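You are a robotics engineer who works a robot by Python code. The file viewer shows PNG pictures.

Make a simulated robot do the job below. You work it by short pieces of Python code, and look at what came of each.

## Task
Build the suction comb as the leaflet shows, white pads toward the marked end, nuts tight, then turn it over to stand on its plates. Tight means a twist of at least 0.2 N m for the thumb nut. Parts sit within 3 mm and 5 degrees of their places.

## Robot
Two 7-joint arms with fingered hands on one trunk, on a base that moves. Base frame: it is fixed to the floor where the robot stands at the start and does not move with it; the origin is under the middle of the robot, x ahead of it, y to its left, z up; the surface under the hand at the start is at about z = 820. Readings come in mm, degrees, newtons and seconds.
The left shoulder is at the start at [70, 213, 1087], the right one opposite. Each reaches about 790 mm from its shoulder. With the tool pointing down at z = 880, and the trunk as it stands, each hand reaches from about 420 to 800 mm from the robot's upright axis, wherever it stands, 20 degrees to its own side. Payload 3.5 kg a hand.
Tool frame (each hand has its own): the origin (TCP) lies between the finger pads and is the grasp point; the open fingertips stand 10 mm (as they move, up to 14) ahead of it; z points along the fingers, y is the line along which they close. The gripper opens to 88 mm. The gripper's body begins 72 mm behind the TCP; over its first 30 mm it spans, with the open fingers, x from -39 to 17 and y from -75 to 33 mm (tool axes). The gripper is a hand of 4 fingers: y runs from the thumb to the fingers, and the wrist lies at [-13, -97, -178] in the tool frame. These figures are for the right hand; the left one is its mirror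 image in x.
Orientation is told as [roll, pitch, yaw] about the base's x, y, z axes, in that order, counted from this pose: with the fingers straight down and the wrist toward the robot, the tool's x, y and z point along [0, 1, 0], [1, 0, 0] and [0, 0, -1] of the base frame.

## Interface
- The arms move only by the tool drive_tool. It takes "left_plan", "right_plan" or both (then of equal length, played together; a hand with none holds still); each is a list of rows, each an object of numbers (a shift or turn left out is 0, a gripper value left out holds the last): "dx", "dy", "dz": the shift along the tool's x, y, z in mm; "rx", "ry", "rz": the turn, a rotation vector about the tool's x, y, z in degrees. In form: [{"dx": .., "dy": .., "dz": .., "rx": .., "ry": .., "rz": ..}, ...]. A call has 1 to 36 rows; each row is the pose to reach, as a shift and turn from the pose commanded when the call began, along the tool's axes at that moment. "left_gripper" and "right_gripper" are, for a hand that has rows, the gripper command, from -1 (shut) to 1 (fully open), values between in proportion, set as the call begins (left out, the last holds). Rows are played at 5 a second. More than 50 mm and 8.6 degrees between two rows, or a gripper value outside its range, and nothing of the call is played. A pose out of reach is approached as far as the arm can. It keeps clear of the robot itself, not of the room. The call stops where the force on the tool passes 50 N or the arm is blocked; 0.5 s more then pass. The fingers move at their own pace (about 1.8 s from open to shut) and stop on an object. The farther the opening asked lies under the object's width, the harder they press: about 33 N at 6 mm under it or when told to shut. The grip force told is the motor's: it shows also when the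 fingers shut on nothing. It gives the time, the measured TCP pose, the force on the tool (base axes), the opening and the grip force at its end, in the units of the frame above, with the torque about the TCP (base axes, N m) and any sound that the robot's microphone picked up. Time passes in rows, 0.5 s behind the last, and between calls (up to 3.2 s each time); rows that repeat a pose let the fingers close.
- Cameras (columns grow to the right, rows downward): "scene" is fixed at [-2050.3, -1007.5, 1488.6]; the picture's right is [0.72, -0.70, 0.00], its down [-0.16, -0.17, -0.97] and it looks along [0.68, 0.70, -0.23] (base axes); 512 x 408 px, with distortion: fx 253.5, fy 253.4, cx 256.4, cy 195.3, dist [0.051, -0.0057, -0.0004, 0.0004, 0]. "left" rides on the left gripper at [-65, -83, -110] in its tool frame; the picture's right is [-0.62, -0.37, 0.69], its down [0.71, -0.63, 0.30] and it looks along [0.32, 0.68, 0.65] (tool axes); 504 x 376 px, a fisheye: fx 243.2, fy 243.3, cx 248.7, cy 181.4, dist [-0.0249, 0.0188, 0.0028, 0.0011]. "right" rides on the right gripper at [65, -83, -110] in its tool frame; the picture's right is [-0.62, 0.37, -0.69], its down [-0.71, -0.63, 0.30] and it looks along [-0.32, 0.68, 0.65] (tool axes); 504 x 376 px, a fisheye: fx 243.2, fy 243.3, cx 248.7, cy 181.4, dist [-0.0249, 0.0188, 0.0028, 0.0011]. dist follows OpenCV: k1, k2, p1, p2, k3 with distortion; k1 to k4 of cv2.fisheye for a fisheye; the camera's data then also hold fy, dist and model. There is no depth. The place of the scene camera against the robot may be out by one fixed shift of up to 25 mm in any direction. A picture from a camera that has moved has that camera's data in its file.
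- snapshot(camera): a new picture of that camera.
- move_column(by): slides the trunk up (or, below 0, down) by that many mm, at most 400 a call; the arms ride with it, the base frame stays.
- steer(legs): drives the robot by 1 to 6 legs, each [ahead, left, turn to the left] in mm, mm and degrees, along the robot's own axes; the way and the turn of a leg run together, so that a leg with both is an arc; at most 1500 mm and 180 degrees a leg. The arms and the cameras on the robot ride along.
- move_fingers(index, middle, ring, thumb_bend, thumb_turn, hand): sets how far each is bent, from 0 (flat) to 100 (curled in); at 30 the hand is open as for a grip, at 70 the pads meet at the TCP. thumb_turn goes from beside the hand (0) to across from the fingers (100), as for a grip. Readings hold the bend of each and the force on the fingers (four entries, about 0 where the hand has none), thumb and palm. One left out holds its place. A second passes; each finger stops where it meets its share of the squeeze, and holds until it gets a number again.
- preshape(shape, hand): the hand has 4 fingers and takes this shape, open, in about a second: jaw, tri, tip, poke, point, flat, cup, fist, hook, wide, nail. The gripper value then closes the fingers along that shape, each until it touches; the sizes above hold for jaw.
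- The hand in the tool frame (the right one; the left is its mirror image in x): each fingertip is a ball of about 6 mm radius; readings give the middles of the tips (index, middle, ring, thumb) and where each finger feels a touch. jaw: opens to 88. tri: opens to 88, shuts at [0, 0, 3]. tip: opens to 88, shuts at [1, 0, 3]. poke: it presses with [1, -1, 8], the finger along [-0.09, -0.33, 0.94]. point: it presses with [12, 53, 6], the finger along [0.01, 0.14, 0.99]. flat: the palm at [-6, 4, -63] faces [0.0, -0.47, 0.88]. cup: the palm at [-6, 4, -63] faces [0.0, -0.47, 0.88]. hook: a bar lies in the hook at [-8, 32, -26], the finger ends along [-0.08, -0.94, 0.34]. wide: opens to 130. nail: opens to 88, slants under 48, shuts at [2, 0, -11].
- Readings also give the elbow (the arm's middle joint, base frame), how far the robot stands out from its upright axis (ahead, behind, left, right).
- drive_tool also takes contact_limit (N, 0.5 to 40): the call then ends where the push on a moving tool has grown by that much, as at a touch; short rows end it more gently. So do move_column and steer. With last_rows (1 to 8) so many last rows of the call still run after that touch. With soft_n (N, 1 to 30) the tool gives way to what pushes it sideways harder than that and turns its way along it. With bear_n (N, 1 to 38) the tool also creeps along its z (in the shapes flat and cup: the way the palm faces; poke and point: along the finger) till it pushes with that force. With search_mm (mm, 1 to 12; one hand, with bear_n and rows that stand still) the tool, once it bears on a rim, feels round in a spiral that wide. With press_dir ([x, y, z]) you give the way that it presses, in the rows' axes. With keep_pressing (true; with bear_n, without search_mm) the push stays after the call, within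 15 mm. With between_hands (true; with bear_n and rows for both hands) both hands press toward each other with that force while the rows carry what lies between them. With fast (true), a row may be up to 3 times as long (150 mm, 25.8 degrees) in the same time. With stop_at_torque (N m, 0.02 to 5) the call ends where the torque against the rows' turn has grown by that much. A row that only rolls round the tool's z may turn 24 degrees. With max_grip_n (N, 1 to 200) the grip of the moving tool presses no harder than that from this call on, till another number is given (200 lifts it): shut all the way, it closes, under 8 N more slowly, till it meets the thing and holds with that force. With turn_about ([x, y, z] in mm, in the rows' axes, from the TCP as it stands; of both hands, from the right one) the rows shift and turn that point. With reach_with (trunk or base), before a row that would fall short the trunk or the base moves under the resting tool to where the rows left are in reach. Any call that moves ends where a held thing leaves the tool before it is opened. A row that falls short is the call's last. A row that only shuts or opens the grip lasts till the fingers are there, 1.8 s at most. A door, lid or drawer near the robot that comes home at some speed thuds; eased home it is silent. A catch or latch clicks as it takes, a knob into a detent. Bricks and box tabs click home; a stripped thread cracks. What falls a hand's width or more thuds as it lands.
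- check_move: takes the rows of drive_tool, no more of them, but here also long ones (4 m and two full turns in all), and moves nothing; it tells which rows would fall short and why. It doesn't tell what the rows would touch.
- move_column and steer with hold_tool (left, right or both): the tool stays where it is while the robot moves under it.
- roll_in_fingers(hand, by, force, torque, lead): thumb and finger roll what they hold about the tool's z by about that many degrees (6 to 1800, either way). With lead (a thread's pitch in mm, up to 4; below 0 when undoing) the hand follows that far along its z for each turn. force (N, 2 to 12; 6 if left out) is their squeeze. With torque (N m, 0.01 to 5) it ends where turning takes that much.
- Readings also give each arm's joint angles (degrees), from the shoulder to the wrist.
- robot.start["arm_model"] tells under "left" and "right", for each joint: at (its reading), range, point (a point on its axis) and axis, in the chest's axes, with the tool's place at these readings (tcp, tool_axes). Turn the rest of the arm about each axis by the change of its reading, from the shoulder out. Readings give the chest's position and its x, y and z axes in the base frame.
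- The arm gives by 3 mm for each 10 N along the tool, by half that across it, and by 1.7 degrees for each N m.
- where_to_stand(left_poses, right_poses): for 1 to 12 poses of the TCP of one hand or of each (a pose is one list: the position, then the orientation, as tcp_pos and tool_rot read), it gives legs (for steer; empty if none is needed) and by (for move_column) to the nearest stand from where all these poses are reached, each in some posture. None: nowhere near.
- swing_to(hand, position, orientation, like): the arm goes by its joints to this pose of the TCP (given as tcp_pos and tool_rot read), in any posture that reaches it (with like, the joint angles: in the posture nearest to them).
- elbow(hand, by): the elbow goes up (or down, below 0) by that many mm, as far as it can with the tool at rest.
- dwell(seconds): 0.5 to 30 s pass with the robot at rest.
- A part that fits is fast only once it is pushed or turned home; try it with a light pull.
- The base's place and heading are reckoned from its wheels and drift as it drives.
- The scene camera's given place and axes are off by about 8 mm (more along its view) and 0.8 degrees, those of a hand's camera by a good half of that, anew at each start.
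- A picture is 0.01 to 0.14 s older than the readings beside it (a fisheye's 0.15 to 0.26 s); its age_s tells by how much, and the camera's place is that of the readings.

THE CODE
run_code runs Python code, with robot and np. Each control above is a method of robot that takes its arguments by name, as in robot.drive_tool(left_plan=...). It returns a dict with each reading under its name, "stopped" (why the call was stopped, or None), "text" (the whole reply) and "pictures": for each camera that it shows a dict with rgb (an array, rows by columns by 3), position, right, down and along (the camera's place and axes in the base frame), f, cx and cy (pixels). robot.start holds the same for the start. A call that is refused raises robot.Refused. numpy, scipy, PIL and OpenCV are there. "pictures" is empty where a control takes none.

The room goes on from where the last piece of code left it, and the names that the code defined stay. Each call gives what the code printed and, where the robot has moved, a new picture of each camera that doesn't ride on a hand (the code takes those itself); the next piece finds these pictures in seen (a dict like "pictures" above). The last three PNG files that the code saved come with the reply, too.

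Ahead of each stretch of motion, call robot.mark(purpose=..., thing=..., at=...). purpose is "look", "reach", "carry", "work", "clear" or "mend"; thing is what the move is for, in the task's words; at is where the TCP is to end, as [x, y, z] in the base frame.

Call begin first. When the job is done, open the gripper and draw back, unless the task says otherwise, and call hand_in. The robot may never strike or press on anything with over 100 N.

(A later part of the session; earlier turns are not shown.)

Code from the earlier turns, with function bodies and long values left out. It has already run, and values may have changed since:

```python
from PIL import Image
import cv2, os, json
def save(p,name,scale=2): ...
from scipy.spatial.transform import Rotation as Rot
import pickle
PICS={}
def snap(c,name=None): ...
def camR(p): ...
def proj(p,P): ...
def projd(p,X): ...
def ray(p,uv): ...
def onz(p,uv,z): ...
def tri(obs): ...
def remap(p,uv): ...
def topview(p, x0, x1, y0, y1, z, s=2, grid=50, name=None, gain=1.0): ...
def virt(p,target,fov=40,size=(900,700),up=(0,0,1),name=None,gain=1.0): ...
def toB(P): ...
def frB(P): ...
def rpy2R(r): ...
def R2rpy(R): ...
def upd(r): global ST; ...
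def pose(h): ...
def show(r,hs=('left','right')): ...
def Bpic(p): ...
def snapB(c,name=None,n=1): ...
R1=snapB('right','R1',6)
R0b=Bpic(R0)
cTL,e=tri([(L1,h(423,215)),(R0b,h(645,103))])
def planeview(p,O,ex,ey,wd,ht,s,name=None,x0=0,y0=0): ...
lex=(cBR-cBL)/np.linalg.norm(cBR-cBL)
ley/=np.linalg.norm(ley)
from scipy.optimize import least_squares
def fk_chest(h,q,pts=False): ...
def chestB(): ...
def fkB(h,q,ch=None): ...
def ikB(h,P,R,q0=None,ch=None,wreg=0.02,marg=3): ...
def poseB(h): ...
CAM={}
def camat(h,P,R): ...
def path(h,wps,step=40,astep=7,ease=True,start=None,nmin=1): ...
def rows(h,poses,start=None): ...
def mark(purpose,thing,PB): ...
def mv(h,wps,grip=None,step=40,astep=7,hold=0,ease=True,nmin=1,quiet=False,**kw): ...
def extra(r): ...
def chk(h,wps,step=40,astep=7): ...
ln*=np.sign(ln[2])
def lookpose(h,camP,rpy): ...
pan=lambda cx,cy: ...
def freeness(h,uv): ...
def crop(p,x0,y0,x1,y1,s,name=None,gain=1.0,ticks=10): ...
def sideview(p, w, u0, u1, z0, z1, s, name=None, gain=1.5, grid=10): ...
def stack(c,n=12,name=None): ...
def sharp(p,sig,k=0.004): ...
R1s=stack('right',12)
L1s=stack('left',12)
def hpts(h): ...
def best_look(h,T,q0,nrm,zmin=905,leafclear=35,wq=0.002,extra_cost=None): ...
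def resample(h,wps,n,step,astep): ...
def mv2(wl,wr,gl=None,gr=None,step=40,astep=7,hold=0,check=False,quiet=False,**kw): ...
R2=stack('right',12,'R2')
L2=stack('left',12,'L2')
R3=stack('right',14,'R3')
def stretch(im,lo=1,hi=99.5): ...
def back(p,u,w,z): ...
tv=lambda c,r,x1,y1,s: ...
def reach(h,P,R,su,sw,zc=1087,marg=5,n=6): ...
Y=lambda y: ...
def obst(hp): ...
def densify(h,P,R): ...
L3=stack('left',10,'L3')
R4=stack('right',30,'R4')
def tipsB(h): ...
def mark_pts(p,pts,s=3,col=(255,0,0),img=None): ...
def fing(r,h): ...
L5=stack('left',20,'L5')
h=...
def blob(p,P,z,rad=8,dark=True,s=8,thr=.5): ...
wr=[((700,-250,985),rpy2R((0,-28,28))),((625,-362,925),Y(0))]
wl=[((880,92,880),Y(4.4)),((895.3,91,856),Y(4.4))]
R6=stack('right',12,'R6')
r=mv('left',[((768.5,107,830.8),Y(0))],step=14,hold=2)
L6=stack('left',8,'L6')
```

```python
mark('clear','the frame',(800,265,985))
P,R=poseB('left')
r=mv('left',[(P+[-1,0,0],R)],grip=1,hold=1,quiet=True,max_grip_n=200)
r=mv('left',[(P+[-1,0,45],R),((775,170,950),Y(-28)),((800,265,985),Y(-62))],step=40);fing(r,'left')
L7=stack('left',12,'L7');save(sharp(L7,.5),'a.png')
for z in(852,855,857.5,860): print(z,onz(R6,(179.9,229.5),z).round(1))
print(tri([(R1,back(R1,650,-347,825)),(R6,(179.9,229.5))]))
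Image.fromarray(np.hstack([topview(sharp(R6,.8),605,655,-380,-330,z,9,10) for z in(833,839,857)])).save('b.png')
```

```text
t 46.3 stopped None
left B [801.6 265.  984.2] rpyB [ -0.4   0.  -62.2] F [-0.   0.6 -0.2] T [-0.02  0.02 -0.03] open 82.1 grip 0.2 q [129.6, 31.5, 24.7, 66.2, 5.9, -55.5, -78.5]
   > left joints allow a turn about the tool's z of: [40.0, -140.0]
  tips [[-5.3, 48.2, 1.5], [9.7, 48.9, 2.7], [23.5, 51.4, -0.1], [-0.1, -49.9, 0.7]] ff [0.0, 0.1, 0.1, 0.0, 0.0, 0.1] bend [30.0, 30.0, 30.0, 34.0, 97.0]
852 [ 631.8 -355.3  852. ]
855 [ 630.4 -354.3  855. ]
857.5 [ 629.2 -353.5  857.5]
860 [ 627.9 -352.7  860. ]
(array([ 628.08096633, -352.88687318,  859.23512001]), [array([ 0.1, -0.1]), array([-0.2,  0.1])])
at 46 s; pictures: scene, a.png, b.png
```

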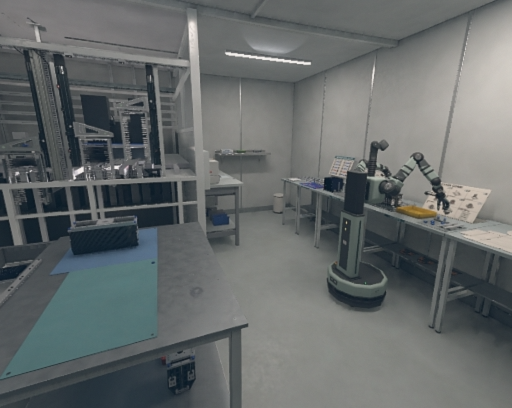

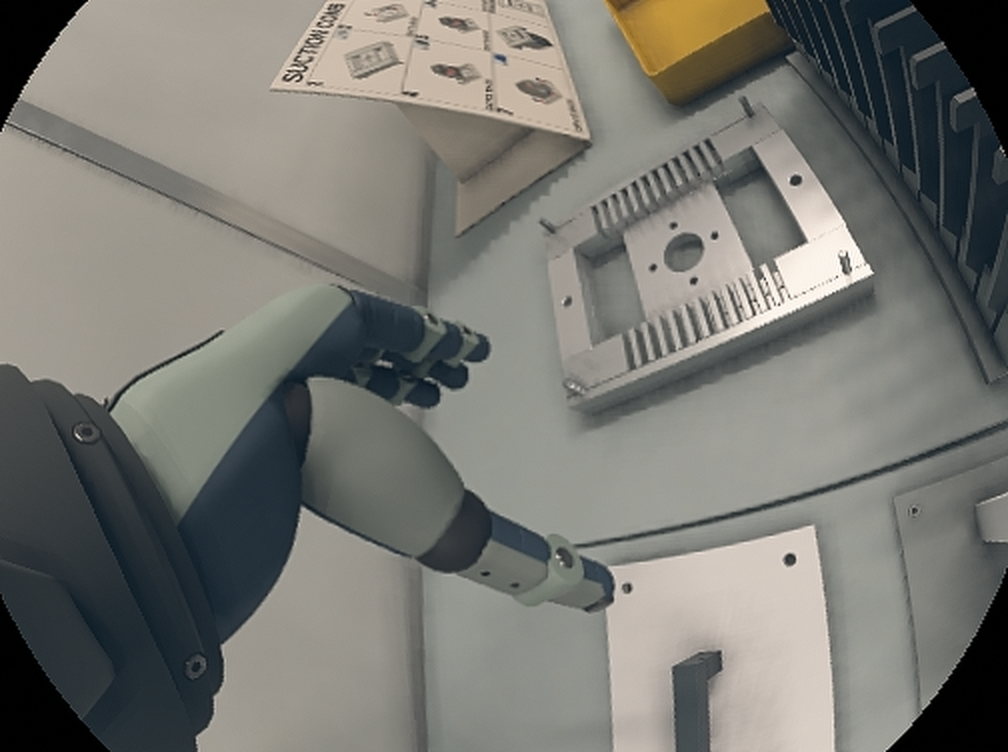

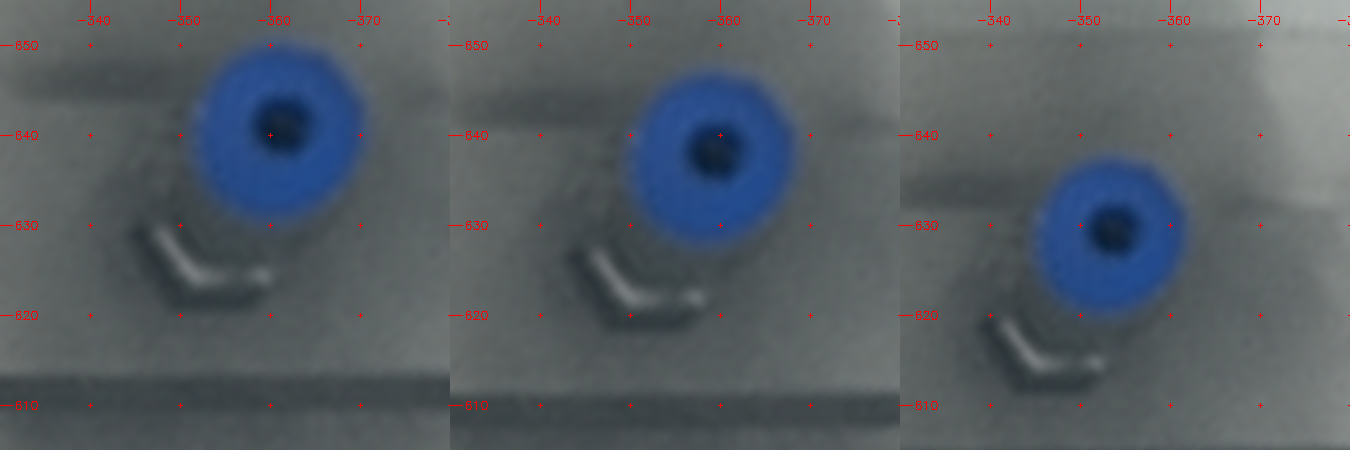

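```python
def rimfit(p,P,z,r0,s=10):
    """circle fit to the strongest radial edge round P on level z"""
    c=np.array(P[:2],float);r=r0
    g=p['rgb'].astype(np.float32).mean(2)
    for it in range(4):
        an=np.linspace(0,2*np.pi,48,endpoint=False);span=(2.2 if it==0 else 1.2)*max(1,r0/8)
        rr=np.linspace(max(r-span,.6),r+span,41)
        Q=np.stack([c[0]+np.cos(an)[:,None]*rr,c[1]+np.sin(an)[:,None]*rr,np.full((48,41),z)],-1)
        uv=proj(p,Q).astype(np.float32);I=cv2.remap(g,uv[...,0],uv[...,1],cv2.INTER_CUBIC)
        from scipy.ndimage import gaussian_filter1d as gf
        D=gf(I,2.5,axis=1,order=1);k=D.argmax(1);w=np.clip(D.max(1),0,None);w=np.minimum(w,np.median(w))/np.median(w)
        pts=np.stack([c[0]+np.cos(an)*rr[k],c[1]+np.sin(an)*rr[k]],1)
        so=least_squares(lambda x:w*(np.linalg.norm(pts-x[:2],axis=1)-x[2]),[*c,r],loss='soft_l1',f_scale=.15);c=so.x[:2];r=so.x[2]
    return c,r,np.median(np.abs(so.fun))
FM={'hn':(-92,0,0,4),'hf':(92,0,0,4),'c0':(0,0,1,15.5),'c1':(25,0,1,3),'c2':(0,-25,1,3),'c3':(-25,0,1,3),'c4':(0,25,1,3)}
def fw(fp,s,t,z):
    a=np.radians(fp[2]);return np.stack(np.broadcast_arrays(fp[0]+s*np.cos(a)-t*np.sin(a),fp[1]+s*np.sin(a)+t*np.cos(a),z),-1)
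def frame_obs(p,fp,names,zt=842,zc=830,verbose=True):
    out={}
    for n in names:
        s,t,l,r0=FM[n];z=(zt,zc)[l];P=fw(fp,s,t,z)
        if r0<8: P=blob(p,P,z,r0+4.5)[0]
        c,r,e=rimfit(p,P,z,r0);out[n]=proj(p,np.r_[c,z])
        if verbose:print(n,c.round(1),round(r,1),round(e,2),end=' | ')
    if verbose:print()
    return out
alln=list(FM)
VL=[('A1',L1s,frame_obs(L1s,(896,96,3.9),alln)),('A1',L2,frame_obs(L2,(898,96.3,3.9),alln)),('A2',L3,frame_obs(L3,(897,92.5,3.9),alln)),('B',L5,frame_obs(L5,(894.7,93.5,4.4),alln)),
 ('C',L6,frame_obs(L6,(775.5,109.5,1.7),['hn','hf','c0','c1','c2'])),('C',L7,frame_obs(L7,(773,110,1.7),alln))]
print(L1s['tcp'],L7['tcp'][0])
for p in (L1s,L2,L3,L5,L6,L7):
    P,R=p['tcp'];print((R.T@(p['position']-P)).round(1),np.degrees(Rot.from_matrix(R.T@camR(p)@CAM['left'][1].T).as_rotvec()).round(2))
```

```text
hn [803.2  90.2] 3.2 0.22 | hf [986.3 101.6] 3.2 0.31 | c0 [895.8  96.6] 14.9 0.27 | c1 [920.3  97.4] 3.1 0.14 | c2 [897.8  70.8] 2.8 0.26 | c3 [871.   94.7] 2.6 0.19 | c4 [893.9 120.9] 3.4 0.34 | 
hn [805.6  89.9] 4.3 0.1 | hf [990.2 102.7] 3.9 0.2 | c0 [898.3  96.2] 15.6 0.12 | c1 [923.3  97.8] 2.9 0.22 | c2 [900.   71.1] 3.0 0.07 | c3 [873.3  94.6] 3.0 0.11 | c4 [896.6 121.3] 2.8 0.19 | 
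hn [803.7  86.2] 4.4 0.06 | hf [989.6  98.8] 4.1 0.2 | c0 [896.9  92.5] 15.7 0.09 | c1 [922.2  94.1] 3.0 0.17 | c2 [898.3  67.2] 3.2 0.12 | c3 [871.6  90.7] 3.1 0.11 | c4 [895.2 117.8] 3.1 0.12 | 
hn [803.7  86.4] 4.2 0.23 | hf [984.8 100.6] 3.7 0.35 | c0 [895.2  93.8] 15.4 0.2 | c1 [920.1  95.6] 2.6 0.25 | c2 [897.  69.] 2.6 0.14 | c3 [870.3  91.8] 2.9 0.13 | c4 [893.2 118.5] 2.8 0.2 | 
hn [682.8 106.7] 4.5 0.06 | hf [867.3 112.1] 3.8 0.18 | c0 [775.7 109.6] 15.7 0.12 | c1 [800.9 110.4] 3.0 0.13 | c2 [776.6  84.4] 3.0 0.06 | 
hn [682.1 101. ] 4.1 0.18 | hf [866.9 107.6] 3.4 0.31 | c0 [774.9 104.4] 15.5 0.21 | c1 [799.5 105.3] 2.5 0.16 | c2 [769.5  83.8] 2.4 0.13 | c3 [746.8 111.6] 2.4 0.17 | c4 [771.7 137.4] 3.3 0.16 | 
(array([ 655.4450769 ,  -77.80649825, 1160.7       ]), array([[ 0.0069843 ,  0.99997411, -0.0017331 ],
       [ 0.99997409, -0.00698125,  0.00175747],
       [ 0.00174533, -0.00174533, -0.99999695]])) [801.59953824 264.99060417 984.2       ]
[ -64.8  -81.5 -110.4] [0. 0. 0.]
[ -66.   -81.9 -110.6] [ 0.12  0.05 -0.04]
[ -66.5  -82.5 -109.2] [-0.01  0.03 -0.09]
[ -67.1  -82.3 -109.8] [ 0.05  0.07 -0.08]
[ -64.9  -81.9 -109.4] [-0.01 -0.04  0.01]
[ -64.8  -82.4 -111. ] [-0.02 -0.01 -0.02]
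at 46 s; pictures: none, as the robot has not moved
```

```python
VL[-1]=('C',L7,frame_obs(L7,(774.6,104.3,2.0),alln))
def corr(p,x,hand):
    """apply a mounting correction x=(shift in tool axes, turn in tool axes [deg])"""
    Rt=camR(p)@CAM[hand][1].T
    q=dict(p);M=Rt@Rot.from_rotvec(np.radians(x[3:6])).as_matrix()@CAM[hand][1]
    q.update(position=p['position']+Rt@x[:3],right=M[:,0],down=M[:,1],along=M[:,2]);return q
def ba(V,poses,hand='left'):
    keys=list(poses);nv=len(V)
    x0=np.r_[np.zeros(6),842,830,92,np.concatenate([poses[k] for k in keys]),np.zeros(6*nv)]
    def f(x):
        res=[x[:3]/2.7,x[3:6]/.3,[(x[6]-841.5)/1.5,(x[7]-830.5)/1.5,(x[8]-92)/2]]
        e=x[9+3*len(keys):].reshape(nv,6);res.append((e/np.array([.5,.5,.5,.08,.08,.08])).ravel())
        for i,(k,p,o) in enumerate(V):
            fp=x[9+3*keys.index(k):][:3];q=corr(p,x[:6]+e[i],hand)
            for n,uv in o.items():
                s,t,l,r0=FM[n];s=np.sign(s)*x[8] if l==0 else s
                res.append((proj(q,fw(fp,s,t,x[6+l]))-uv)/.2)
        return np.concatenate(res)
    so=least_squares(f,x0,loss='soft_l1');C=np.linalg.inv(so.jac.T@so.jac)
    print('cost',so.cost,'x',so.x[:9].round(2),'sd',np.sqrt(np.diag(C))[:9].round(2));print(dict(zip(keys,so.x[9:9+3*len(keys)].reshape(-1,3).round(1).tolist())))
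    print(so.x[9+3*len(keys):].reshape(nv,6).round(2));return so.x
xL=ba(VL,{'A1':(897,96,3.9),'A2':(897,92.5,3.9),'B':(894.7,93.5,4.4),'C':(775,108,1.7)})
```

```text
hn [682.1 101. ] 4.0 0.22 | hf [866.9 107.6] 3.4 0.36 | c0 [774.9 104.4] 15.5 0.21 | c1 [799.5 105.3] 2.5 0.13 | c2 [775.6  79.5] 2.7 0.16 | c3 [750.  103.5] 2.7 0.17 | c4 [774.  129.4] 2.7 0.21 | 
cost 13.223932018937722 x [-7.7000e-01 -5.0000e+00  1.6300e+00 -3.7000e-01 -2.0000e-02  3.5000e-01
  8.4200e+02  8.3031e+02  9.2260e+01] sd [1.15 1.42 1.18 0.12 0.15 0.23 1.06 1.06 0.23]
{'A1': [895.1, 92.6, 3.6], 'A2': [892.4, 90.0, 3.6], 'B': [891.9, 91.4, 4.2], 'C': [771.1, 107.4, 1.6]}
[[-0.15  0.1   0.04 -0.02 -0.03  0.02]
 [ 0.17  0.    0.15  0.01  0.02  0.  ]
 [-0.    0.    0.76  0.05 -0.02  0.  ]
 [ 0.   -0.   -0.55 -0.06 -0.   -0.  ]
 [-0.18 -0.06 -0.42 -0.02  0.    0.01]
 [ 0.14 -0.13  0.14  0.02  0.02 -0.01]]
at 46 s; pictures: none, as the robot has not moved
```

```python
XC={'left':xL[:6].copy(),'right':np.zeros(6)}
from scipy.ndimage import gaussian_filter
def lpatch(p,x,y,hw,s=2):
    X,Y_=np.meshgrid(x-hw+np.arange(int(2*hw*s)+1)/s,y-hw+np.arange(int(2*hw*s)+1)/s)
    uv=proj(p,cTL+X[...,None]*lex+Y_[...,None]*ley)
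    return remap(p,uv).astype(np.float32).mean(2),uv
LV={'L1':('left',L1s,1),'R1':('right',R1s,1),'R2':('right',R2,1),'R3':('right',R3,1),'R4':('right',R4,2),'R6':('right',R6,2),'L7':('left',L7,2),'L5':('left',L5,2)}
LP=[(30,15),(90,15),(150,15),(210,15),(14,40),(150,40),(285,40),(14,130),(150,130),(285,130),(14,218),(135,218),(40,203),(175,203),(310,207),(175,114),(310,114),(40,290),(75,80),(210,80),(345,85),(75,168),(213,168),(345,168),(75,258),(212,252),(347,255),(270,130),(405,40)]
def vis(h,uv): return freeness(h,uv[::6,::6]).min()>2
LO={}
for j,(x,y) in enumerate(LP):
    hw=20 if j>=18 and j<27 else 14
    refn=[n for n in('L1','R1','R3') if vis(LV[n][0],lpatch(LV[n][1],x,y,hw)[1])]
    if not refn: continue
    ref=gaussian_filter(lpatch(LV[refn[0]][1],x,y,hw)[0],1.0);ref=ref-gaussian_filter(ref,14)
    for n,(hh,p,st) in LV.items():
        im,uv=lpatch(p,x,y,hw+16)
        im=gaussian_filter(im,1.5);im=im-gaussian_filter(im,14)
        m=cv2.matchTemplate(im,ref,cv2.TM_CCOEFF_NORMED);iy,ix=np.unravel_index(m.argmax(),m.shape)
        if m.max()<.8 or min(ix,iy)==0 or max(ix,iy)==m.shape[0]-1: continue
        dx=.5*(m[iy,ix-1]-m[iy,ix+1])/(m[iy,ix-1]-2*m[iy,ix]+m[iy,ix+1]);dy=.5*(m[iy-1,ix]-m[iy+1,ix])/(m[iy-1,ix]-2*m[iy,ix]+m[iy+1,ix])
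        px,py=x+(ix+dx)/2-16,y+(iy+dy)/2-16
        if vis(hh,lpatch(p,px,py,hw)[1]): LO.setdefault(n,{})[j]=proj(p,pan(px,py))
print({n:len(o) for n,o in LO.items()})
oR4=frame_obs(R4,(892.4,90,3.6),['hn','hf'])
js=sorted({j for o in LO.values() for j in o});vn=list(LO)
allv=[p for k,p,o in VL]+[LV[n][1] for n in vn if not any(LV[n][1] is p for k,p,o in VL)]
vid=lambda p:[i for i,q in enumerate(allv) if q is p][0]
keys=['A1','A2','B','C'];nv=len(allv)
def f(x):
    xl,xr=x[:6],x[6:12];g=x[12:15];fps=x[15:27].reshape(4,3);pl=x[27:30];od=x[30:33];pt=x[33:33+2*len(js)].reshape(-1,2);e=x[33+2*len(js):].reshape(nv,6)
    res=[xl[:3]/2.7,xl[3:]/.3,xr[:3]/2.7,xr[3:]/.3,(g-[841.2,830.5,92.2])/[.7,1.5,2],(e/np.array([.5,.5,.5,.08,.08,.08])).ravel(),od/[5,5,.4],pt.ravel()/30]
    for k,p,o in VL:
        fp=fps[keys.index(k)];q=corr(p,xl+e[vid(p)],'left')
        for n,uv in o.items():
            s,t,l,r0=FM[n];s=np.sign(s)*g[2] if l==0 else s
            res.append((proj(q,fw(fp,s,t,g[l]))-uv)/.2)
    Ro=Rot.from_rotvec([0,0,np.radians(od[2])]).as_matrix();c0=np.array([890,90,0]);T2=lambda P:(P-c0)@Ro.T+c0+[od[0],od[1],0]
    res.append((fps[1]-fps[0]-od)/[.1,.1,.03])
    xy=np.array([LP[j] for j in js])+pt
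    PW=cTL+xy[:,:1]*lex+xy[:,1:]*ley+ln*(pl[0]+pl[1]*(xy[:,:1]-200)/200+pl[2]*(xy[:,1:]-150)/150)
    for n in vn:
        hh,p,st=LV[n];q=corr(p,(xl if hh=='left' else xr)+e[vid(p)],hh);ii=[js.index(j) for j in LO[n]]
        res.append(((proj(q,PW[ii] if st==1 else T2(PW[ii]))-np.array(list(LO[n].values())))/.25).ravel())
    return np.concatenate(res)
x0=np.r_[xL[:6],np.zeros(6),xL[6:21],np.zeros(6+2*len(js)+6*nv)]
so=least_squares(f,x0,loss='soft_l1');C=np.sqrt(np.diag(np.linalg.inv(so.jac.T@so.jac)))
np.set_printoptions(suppress=True,linewidth=160)
print(so.cost,len(so.fun));print('L',so.x[:6].round(2),C[:6].round(2));print('R',so.x[6:12].round(2),C[6:12].round(2));print(so.x[12:33].round(2));print(so.x[-6*nv:].reshape(nv,6).round(2))
```

```text
{'L1': 26, 'R3': 18, 'L7': 14, 'R2': 7, 'R1': 15, 'R6': 12, 'R4': 1}
hn [803.5  79.9] 4.5 0.21 | code40:12: RuntimeWarning: invalid value encountered in divide
  D=gf(I,2.5,axis=1,order=1);k=D.argmax(1);w=np.clip(D.max(1),0,None);w=np.minimum(w,np.median(w))/np.median(w)
Traceback (most recent call last):
  File "code42", line 26, in <module>
    oR4=frame_obs(R4,(892.4,90,3.6),['hn','hf'])
  File "code40", line 24, in frame_obs
    c,r,e=rimfit(p,P,z,r0);out[n]=proj(p,np.r_[c,z])
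          ~~~~~~^^^^^^^^^^
  File "code40", line 14, in rimfit
    so=least_squares(lambda x:w*(np.linalg.norm(pts-x[:2],axis=1)-x[2]),[*c,r],loss='soft_l1',f_scale=.15);c=so.x[:2];r=so.x[2]
ValueError: Residuals are not finite in the initial point.
at 46 s; pictures: none, as the robot has not moved
```

```python
js=sorted({j for o in LO.values() for j in o});vn=list(LO)
allv=[p for k,p,o in VL]+[LV[n][1] for n in vn if not any(LV[n][1] is p for k,p,o in VL)]
vid=lambda p:[i for i,q in enumerate(allv) if q is p][0]
keys=['A1','A2','B','C'];nv=len(allv)
def f(x):
    xl,xr=x[:6],x[6:12];g=x[12:15];fps=x[15:27].reshape(4,3);pl=x[27:30];od=x[30:33];pt=x[33:33+2*len(js)].reshape(-1,2);e=x[33+2*len(js):].reshape(nv,6)
    res=[xl[:3]/2.7,xl[3:]/.3,xr[:3]/2.7,xr[3:]/.3,(g-[841.2,830.5,92.2])/[.7,1.5,2],(e/np.array([.5,.5,.5,.08,.08,.08])).ravel(),od/[5,5,.4],pt.ravel()/30]
    for k,p,o in VL:
        fp=fps[keys.index(k)];q=corr(p,xl+e[vid(p)],'left')
        for n,uv in o.items():
            s,t,l,r0=FM[n];s=np.sign(s)*g[2] if l==0 else s
            res.append((proj(q,fw(fp,s,t,g[l]))-uv)/.2)
    Ro=Rot.from_rotvec([0,0,np.radians(od[2])]).as_matrix();c0=np.array([890,90,0]);T2=lambda P:(P-c0)@Ro.T+c0+[od[0],od[1],0]
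    res.append((fps[1]-fps[0]-od)/[.1,.1,.03])
    xy=np.array([LP[j] for j in js])+pt
    PW=cTL+xy[:,:1]*lex+xy[:,1:]*ley+ln*(pl[0]+pl[1]*(xy[:,:1]-200)/200+pl[2]*(xy[:,1:]-150)/150)
    for n in vn:
        hh,p,st=LV[n];q=corr(p,(xl if hh=='left' else xr)+e[vid(p)],hh);ii=[js.index(j) for j in LO[n]]
        res.append(((proj(q,PW[ii] if st==1 else T2(PW[ii]))-np.array(list(LO[n].values())))/.25).ravel())
    return np.concatenate(res)
x0=np.r_[xL[:6],np.zeros(6),xL[6:21],np.zeros(6+2*len(js)+6*nv)]
so=least_squares(f,x0,loss='soft_l1');C=np.sqrt(np.diag(np.linalg.inv(so.jac.T@so.jac)))
np.set_printoptions(suppress=True,linewidth=160)
print(so.cost,len(so.fun));print('L',so.x[:6].round(2),C[:6].round(2));print('R',so.x[6:12].round(2),C[6:12].round(2));print(so.x[12:33].round(2));print(so.x[-6*nv:].reshape(nv,6).round(2))
XC={'left':so.x[:6].copy(),'right':so.x[6:12].copy()}
tl=np.array([[-5,49,2],[9,50,3],[23,50,0],[0,-50,1.]]);tr=tl*[-1,1,1]
def tipimg(h,p,t):
    P,R=p['tcp'];Rt=camR(p)@CAM[h][1].T;P=p['position']-Rt@np.array([-65 if h=='left' else 65,-83,-110]);q=corr(p,XC[h],h)
    im=mark_pts(sharp(p,.6,.01),t@Rt.T+P,4);T=t@Rt.T+P
    for X in T:
        uv=proj(q,X);cv2.circle(im,tuple(int(round((a+.5)*4-.5)) for a in uv),int(4*243*6/np.linalg.norm(X-q['position'])),(0,255,0),1)
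    return im
Image.fromarray(np.hstack([tipimg('left',L2,tl)[600:1300,750:1350],tipimg('right',R1s,tr)[600:1300,650:1250]])).save('a.png')
```

```text
36.067383089350585 411
L [-0.59 -3.99  1.09 -0.32  0.02  0.44] [0.95 0.8  0.94 0.09 0.1  0.12]
R [-0.96 -0.35 -3.06  0.03  0.14  0.13] [1.04 1.08 0.95 0.14 0.12 0.12]
[842.6  830.95  92.17 895.68  92.57   3.42 895.75  91.39   3.51 892.76  91.39   4.1  771.35 107.2    1.46   8.46  -0.12  -1.99   0.09  -1.16   0.1 ]
[[-0.17  0.28  0.1   0.   -0.02 -0.  ]
 [-0.12 -0.14  0.08  0.01 -0.01  0.03]
 [ 0.85  2.35  0.82  0.01  0.02 -0.01]
 [ 0.   -0.   -0.69 -0.07 -0.   -0.  ]
 [-0.46 -0.77 -0.44 -0.01 -0.    0.  ]
 [ 0.18 -0.29  0.18  0.03  0.02  0.  ]
 [ 0.01 -0.09 -0.11 -0.04 -0.15 -0.25]
 [ 0.66  0.32 -0.05 -0.01  0.01 -0.05]
 [-0.12 -0.08  0.14  0.05  0.06  0.07]
 [-0.86  0.06 -0.09 -0.    0.01  0.13]
 [ 0.11 -0.19  0.04  0.02  0.01  0.01]]
at 46 s; pictures: a.png
```

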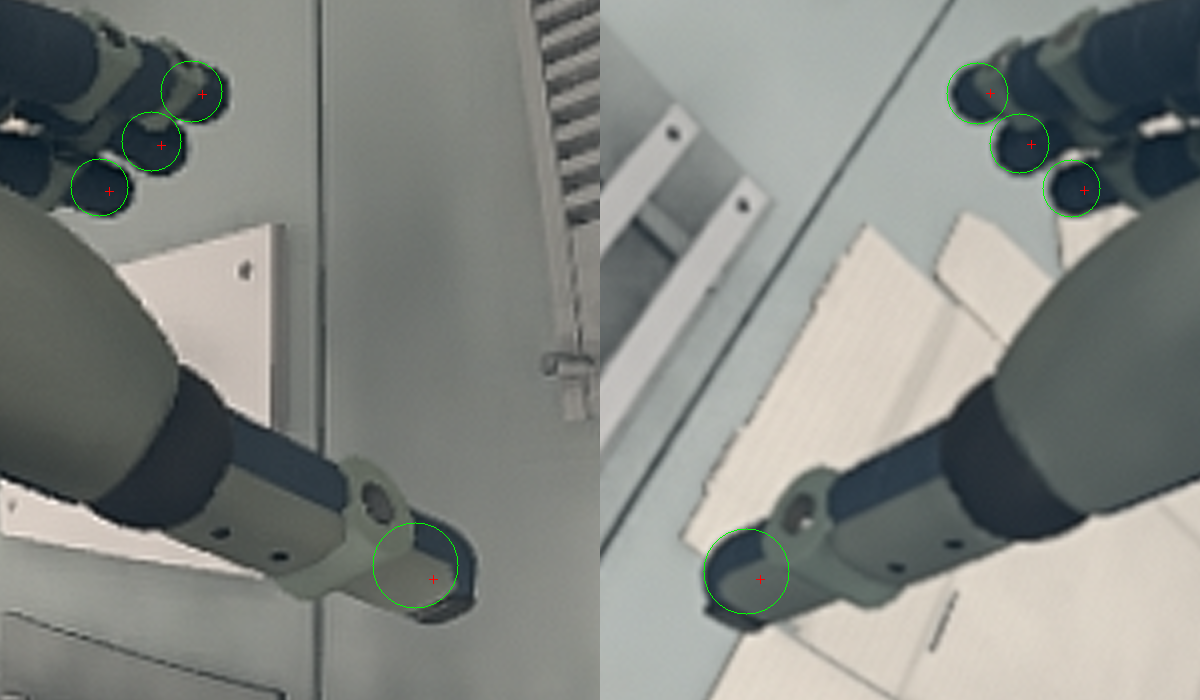

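```python
_stack=stack
def stack(c,n=8,name=None):
    p=_stack(c,n)
    if c!='scene': p['raw']=dict(p);p=corr(p,XC[c],c)
    if name: PICS[name]=p; pickle.dump(p,open(name+'.pkl','wb'))
    return p
R6c=corr(R6,XC['right'],'right');R1c=corr(R1,XC['right'],'right')
f1,e=tri([(R1c,back(R1,650,-347,825)),(R6c,(179.9,229.5))]);f2=onz(R1c,back(R1,650,-402.5,825),f1[2]);print(f1,e,f2)
mark('reach','the first fitting',(f1[0],f1[1]+2,851))
r=mv('right',[((f1[0],f1[1]+2,880),Y(0))],grip=-0.22,step=25)
R7=stack('right',6,'R7')
save(sharp(R7,.8,.01),'a.png')
Image.fromarray(np.hstack([topview(sharp(R7,.8,.01),605,655,-380,-330,z,9,10) for z in(835,f1[2])])).save('b.png');fing(r,'right')
```

```text
[ 627.42819406 -353.51634227  862.47432549] [array([ 0.1, -0. ]), array([-0.1,  0.1])] [ 627.10911043 -403.82864173  862.47432549]
t 47.2 stopped None
right B [ 625.6 -352.1  881. ] rpyB [ 0.3  0.  -0.1] F [0.1 0.4 0.6] T [-0.02 -0.04  0.02] open 30.9 grip 0.1 q [145.0, 9.6, -40.0, 126.3, -36.3, 11.9, -31.6]
   > right joints allow a turn about the tool's z of: [50.0, -200.0]
  tips [[5.2, 16.9, 2.1], [-8.5, 21.9, 1.6], [-23.1, 24.0, -0.8], [0.6, -13.4, 1.0]] ff [0.0, 0.0, 0.1, 0.0, 0.0, 0.1] bend [60.0, 56.0, 54.0, 60.0, 100.0]
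at 47 s; pictures: scene, a.png, b.png
```

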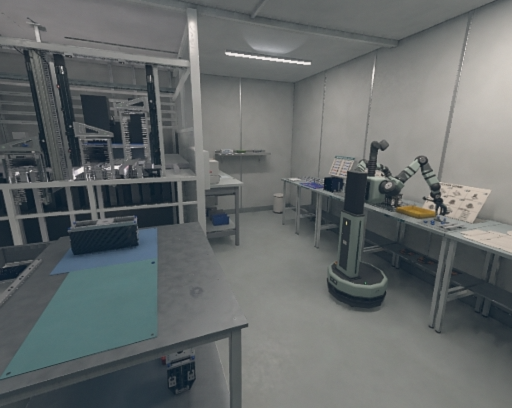

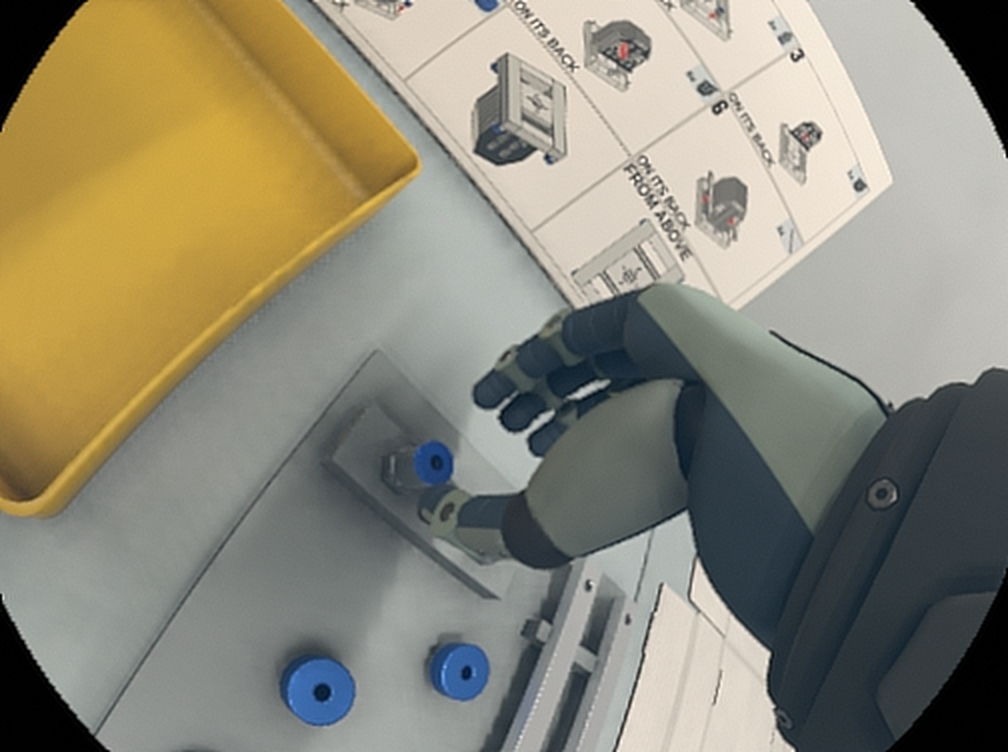

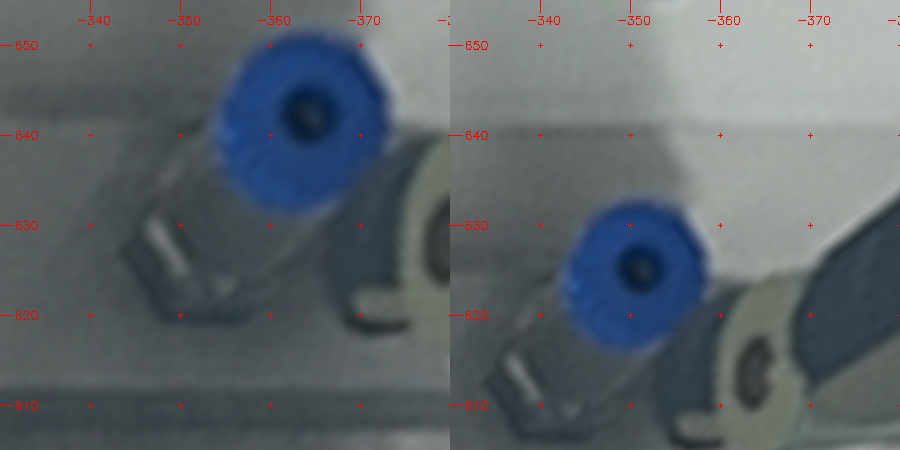

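```python
X,e=tri([(R6c,(179.9,229.5)),(R7,back(R7,625,-351,f1[2]))]);print(X,e)
P,R=poseB('right')
im=mark_pts(sharp(R7,.8,.01),tipsB('right'),6)[1000:1800,1100:1900]
Image.fromarray(im).save('a.png')
im=mark_pts(sharp(R6c,.8,.01),np.array([[5,28,2],[-9,28,2],[-23,28,0],[0,-28,2]])@R6['tcp'][1].T+R6['tcp'][0],6)[1000:1800,1100:1900]
Image.fromarray(im).save('b.png')
```

```text
[ 635.56890674 -358.97613141  845.65648816] [array([-0. ,  0.1]), array([-0. , -0.2])]
at 47 s; pictures: a.png, b.png
```

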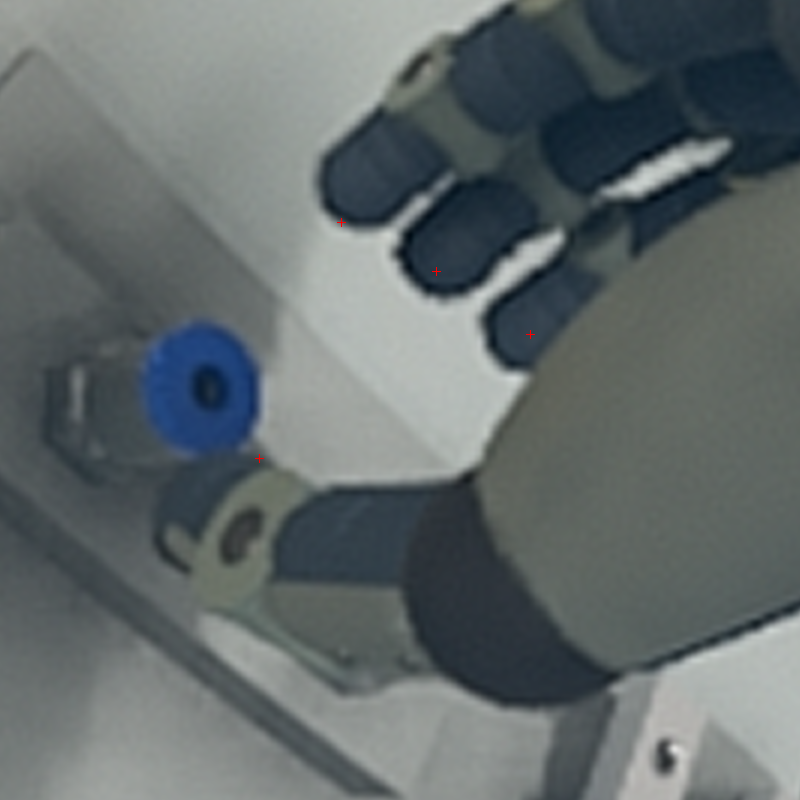

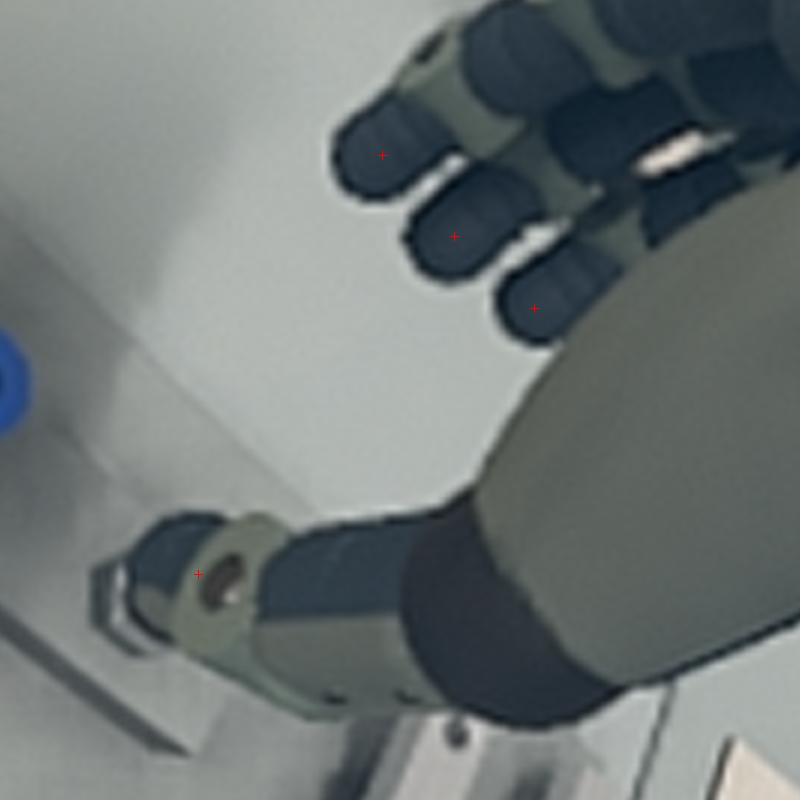

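```python
mark('reach','the first fitting',(628.5,-352,852))
r=mv('right',[((628.5,-352,852),Y(0))],step=8,contact_limit=5);fing(r,'right')
if r['stopped'] is None:
    P,R=poseB('right')
    r=mv('right',[(P,R)],grip=-1,hold=4,max_grip_n=18);fing(r,'right')
R8=stack('right',6,'R8');crop(sharp(R8,.8,.01),170,160,330,300,6,'a.png',1.3);
```

```text
t 49.6 stopped None
right B [ 628.5 -352.   850.9] rpyB [-0.   0.1  0. ] F [ 0.1 -0.2  0. ] T [-0.01 -0.   -0.03] open 33.2 grip 0.0 q [139.7, 11.7, -37.5, 124.7, -35.7, 16.2, -32.2]
   > right joints allow a turn about the tool's z of: [250.0, -200.0]
  tips [[4.5, 23.0, 3.4], [-8.6, 22.7, 4.5], [-23.0, 23.9, 0.2], [0.1, -23.5, 3.0]] ff [0.0, 0.0, 0.1, 0.0, 0.0, 0.1] bend [55.0, 54.0, 54.0, 55.0, 100.0]
t 51.8 stopped None
right B [ 627.9 -352.3  852.7] rpyB [-0.1  0.  -0.1] F [-1.5 -0.7  2.8] T [-0.   -0.02 -0.03] open 7.6 grip 18.4 q [139.9, 11.6, -37.6, 124.8, -35.7, 16.1, -32.2]
   > left_mean force: [-0.07, 0.02, 0.04]
   > right_mean force: [-0.17, 0.01, 1.31]
   > right_touch: [[4.0, 7.2, 3.1], [-5.8, 7.5, 8.1], -, [0.8, -7.8, 3.6]]
   > right joints allow a turn about the tool's z of: [250.0, -200.0]
  tips [[4.8, 9.8, 2.9], [-9.1, 9.1, 3.5], [-23.3, 3.8, 0.1], [0.0, -10.4, 2.5]] ff [13.5, 8.3, 0.0, 0.0, 16.8, 0.0] bend [68.0, 67.0, 71.0, 65.0, 100.0]
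at 52 s; pictures: scene, a.png
```

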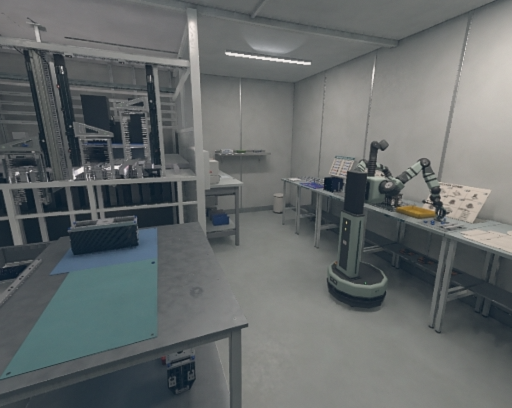

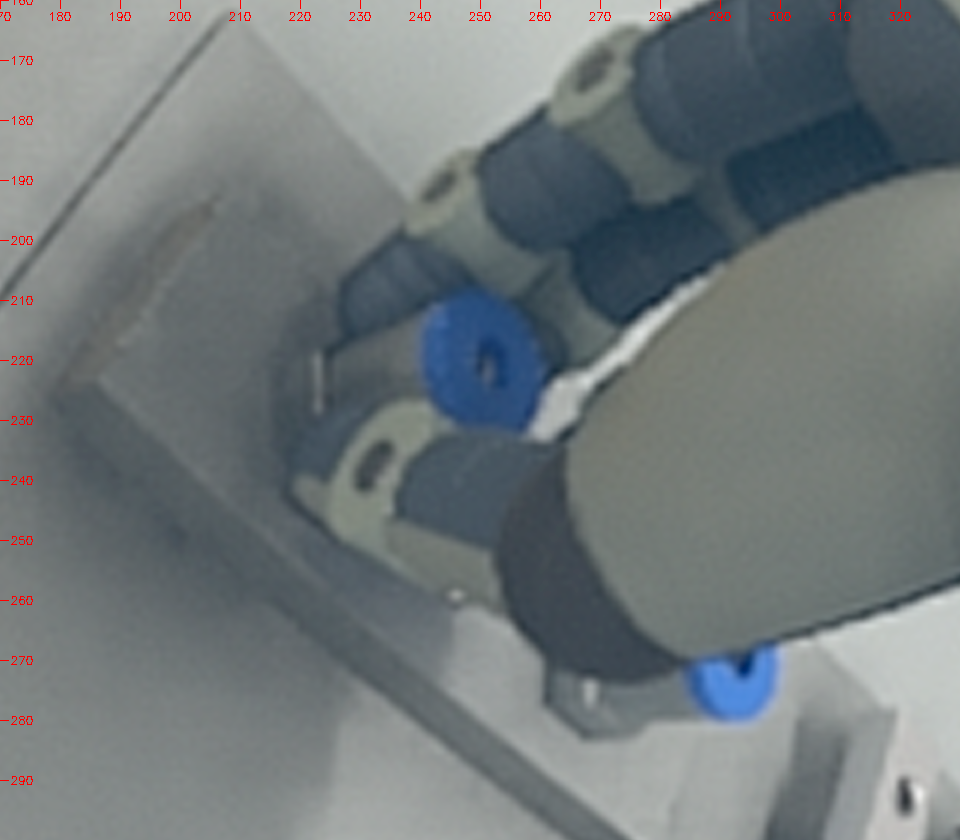

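```python
FP=np.array([771.3,107.3,1.5]);ZT=842.0
hf=fw(FP,92.2,0,ZT);hn=fw(FP,-92.2,0,ZT);print(hf,hn)
P,R=poseB('right');Zpick=P[2]
off=lambda yaw:Y(yaw)@np.array([-1.5,0,0])
tgt=hf-off(35);tgt[2]=882
mark('carry','the first fitting',tgt)
r=mv('right',[(P+[0,0,22],R)],step=8,contact_limit=12);fing(r,'right')
wr=[((660,-310,925),Y(4)),((770,-90,945),Y(22)),((845,80,920),Y(35)),(tgt,Y(35))]
chk('right',wr)
if r['stopped'] is None:
    r=mv('right',wr,step=42,hold=1);fing(r,'right')
R9=stack('right',8,'R9');L8=stack('left',10,'L8')
save(sharp(R9,.8,.01),'a.png');virt(sharp(L8,.5),hf+[0,0,20],25,(900,900),name='b.png',gain=1.3);
```

```text
[863.46840536 109.71351463 842.        ] [679.13159464 104.88648537 842.        ]
t 53.4 stopped None
right B [ 628.6 -353.   873.1] rpyB [-0.   0.1  0. ] F [0.5 0.2 0.3] T [-0.02  0.02  0.01] open 7.2 grip 17.7 q [143.6, 9.8, -39.1, 125.4, -35.6, 12.6, -31.1]
   > right_touch: [[5.3, 5.7, 3.7], [-5.8, 7.2, 6.7], -, [-0.4, -6.2, 3.4]]
   > right joints allow a turn about the tool's z of: [50.0, -200.0]
  tips [[6.6, 8.1, 3.6], [-8.6, 9.7, 3.2], [-23.3, 3.8, 0.1], [-0.5, -9.8, 0.9]] ff [9.1, 6.5, 0.0, 0.0, 15.3, 0.1] bend [68.0, 67.0, 71.0, 65.0, 100.0]
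every row is in reach
right fingertips at the last pose, as now bent (base frame): [[846.0, -215.0, 878.0], [852.0, -230.0, 878.0], [848.0, -245.0, 881.0], [830.0, -226.0, 880.0]]
t 57.6 stopped None
right B [862.5 112.1 880.7] rpyB [-0.4  0.  35. ] F [-0.7  0.1  0.6] T [-0.02 -0.02  0.03] open 7.4 grip 12.8 q [105.2, -22.6, 11.6, 33.9, -2.1, -33.6, -11.0]
   > right_touch: [[3.4, 6.3, 4.2], [-6.6, 7.2, 7.0], -, [-1.8, -6.9, 2.6]]
   > right joints allow a turn about the tool's z of: [0.0, -10.0]
  tips [[5.0, 8.1, 3.0], [-9.5, 9.1, 2.7], [-23.3, 3.8, 0.1], [0.1, -11.5, 1.8]] ff [12.8, 9.1, 0.0, 0.0, 10.1, 0.0] bend [69.0, 68.0, 71.0, 65.0, 100.0]
at 58 s; pictures: scene, a.png, b.png
```

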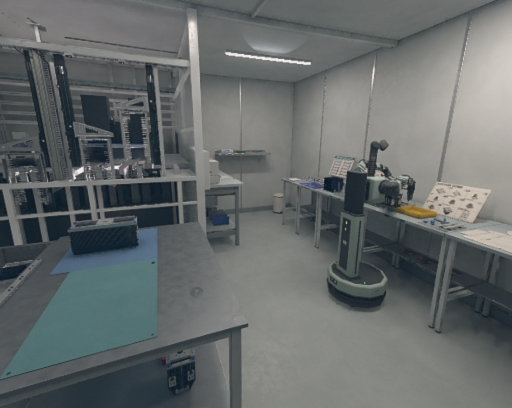

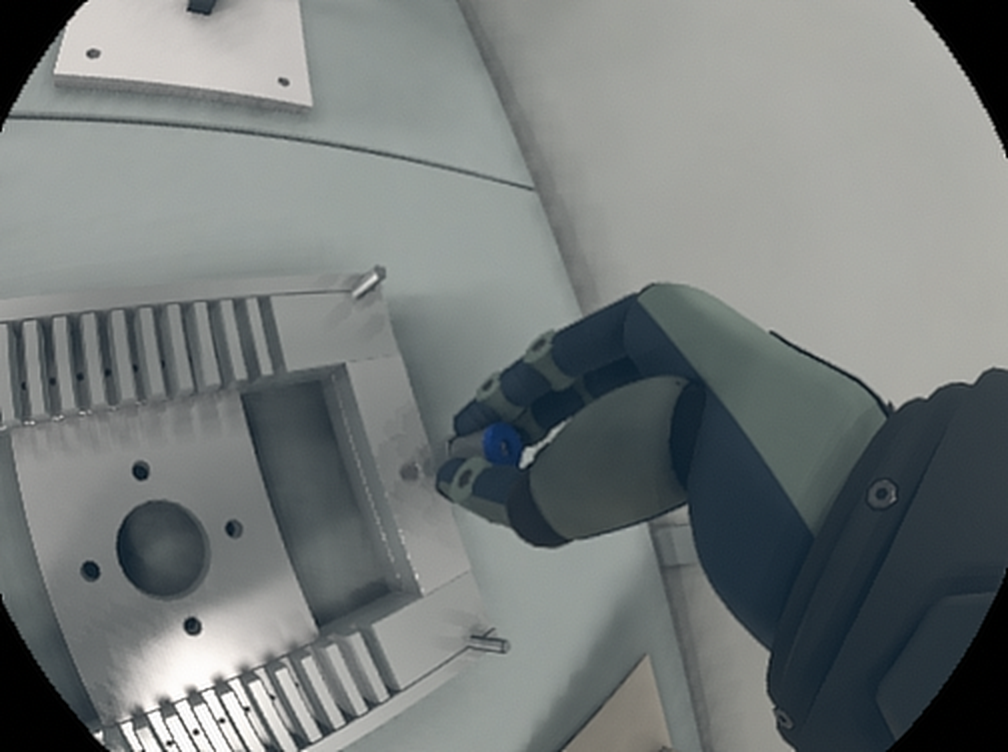

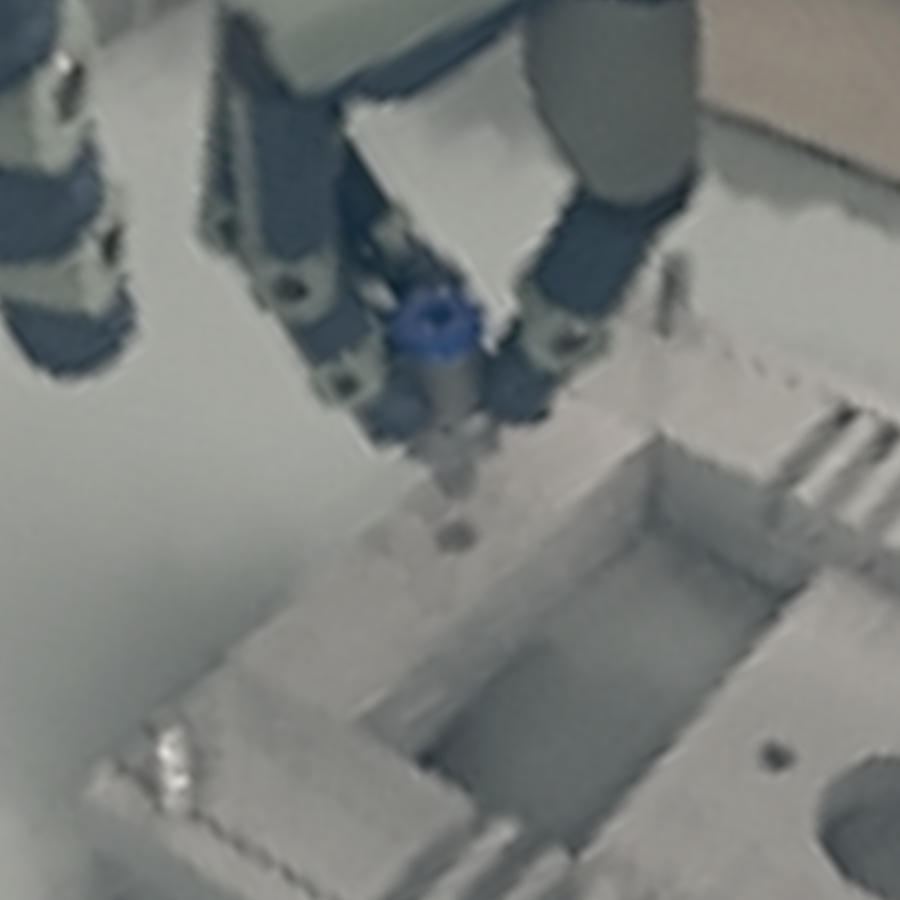

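```python
vL=virt(sharp(L8,.5),hf+[0,0,20],12,(900,900),name='b.png',gain=1.3)
crop(sharp(R9,.8,.01),190,195,280,265,12,'a.png',1.5)
print(frame_obs(L8,FP,['hn','hf','c0','c1','c3']) and '');print(frame_obs(R9,FP,['c0','c1','c2','c3','c4']) and '')
v0=virt(L8,hf+[0,0,20],25,(900,900))
cap,e=tri([(v0,(437,320)),(R9,(252.8,222.8))]);print(cap,e)
P,R=poseB('right');print(R.T@(cap-P))
```

```text
hn [678.3 105.4] 4.0 0.2 | hf [862.  109.6] 3.4 0.22 | c0 [770.7 107.4] 15.4 0.18 | c1 [795.9 107.8] 2.5 0.28 | c3 [745.9 106.7] 2.6 0.14 | 

c0 [770.4 107.5] 15.7 0.08 | c1 [795.8 108.2] 3.1 0.12 | c2 [771.  82.] 3.0 0.13 | c3 [744.8 106.7] 3.0 0.07 | c4 [769.5 133. ] 3.0 0.13 | 

[865.49872113 111.14061    891.21289612] [array([-2.4, -5.6]), array([-1.6,  0.2])]
[ -2.55168833   1.94350887 -10.49533788]
at 58 s; pictures: b.png, a.png
```

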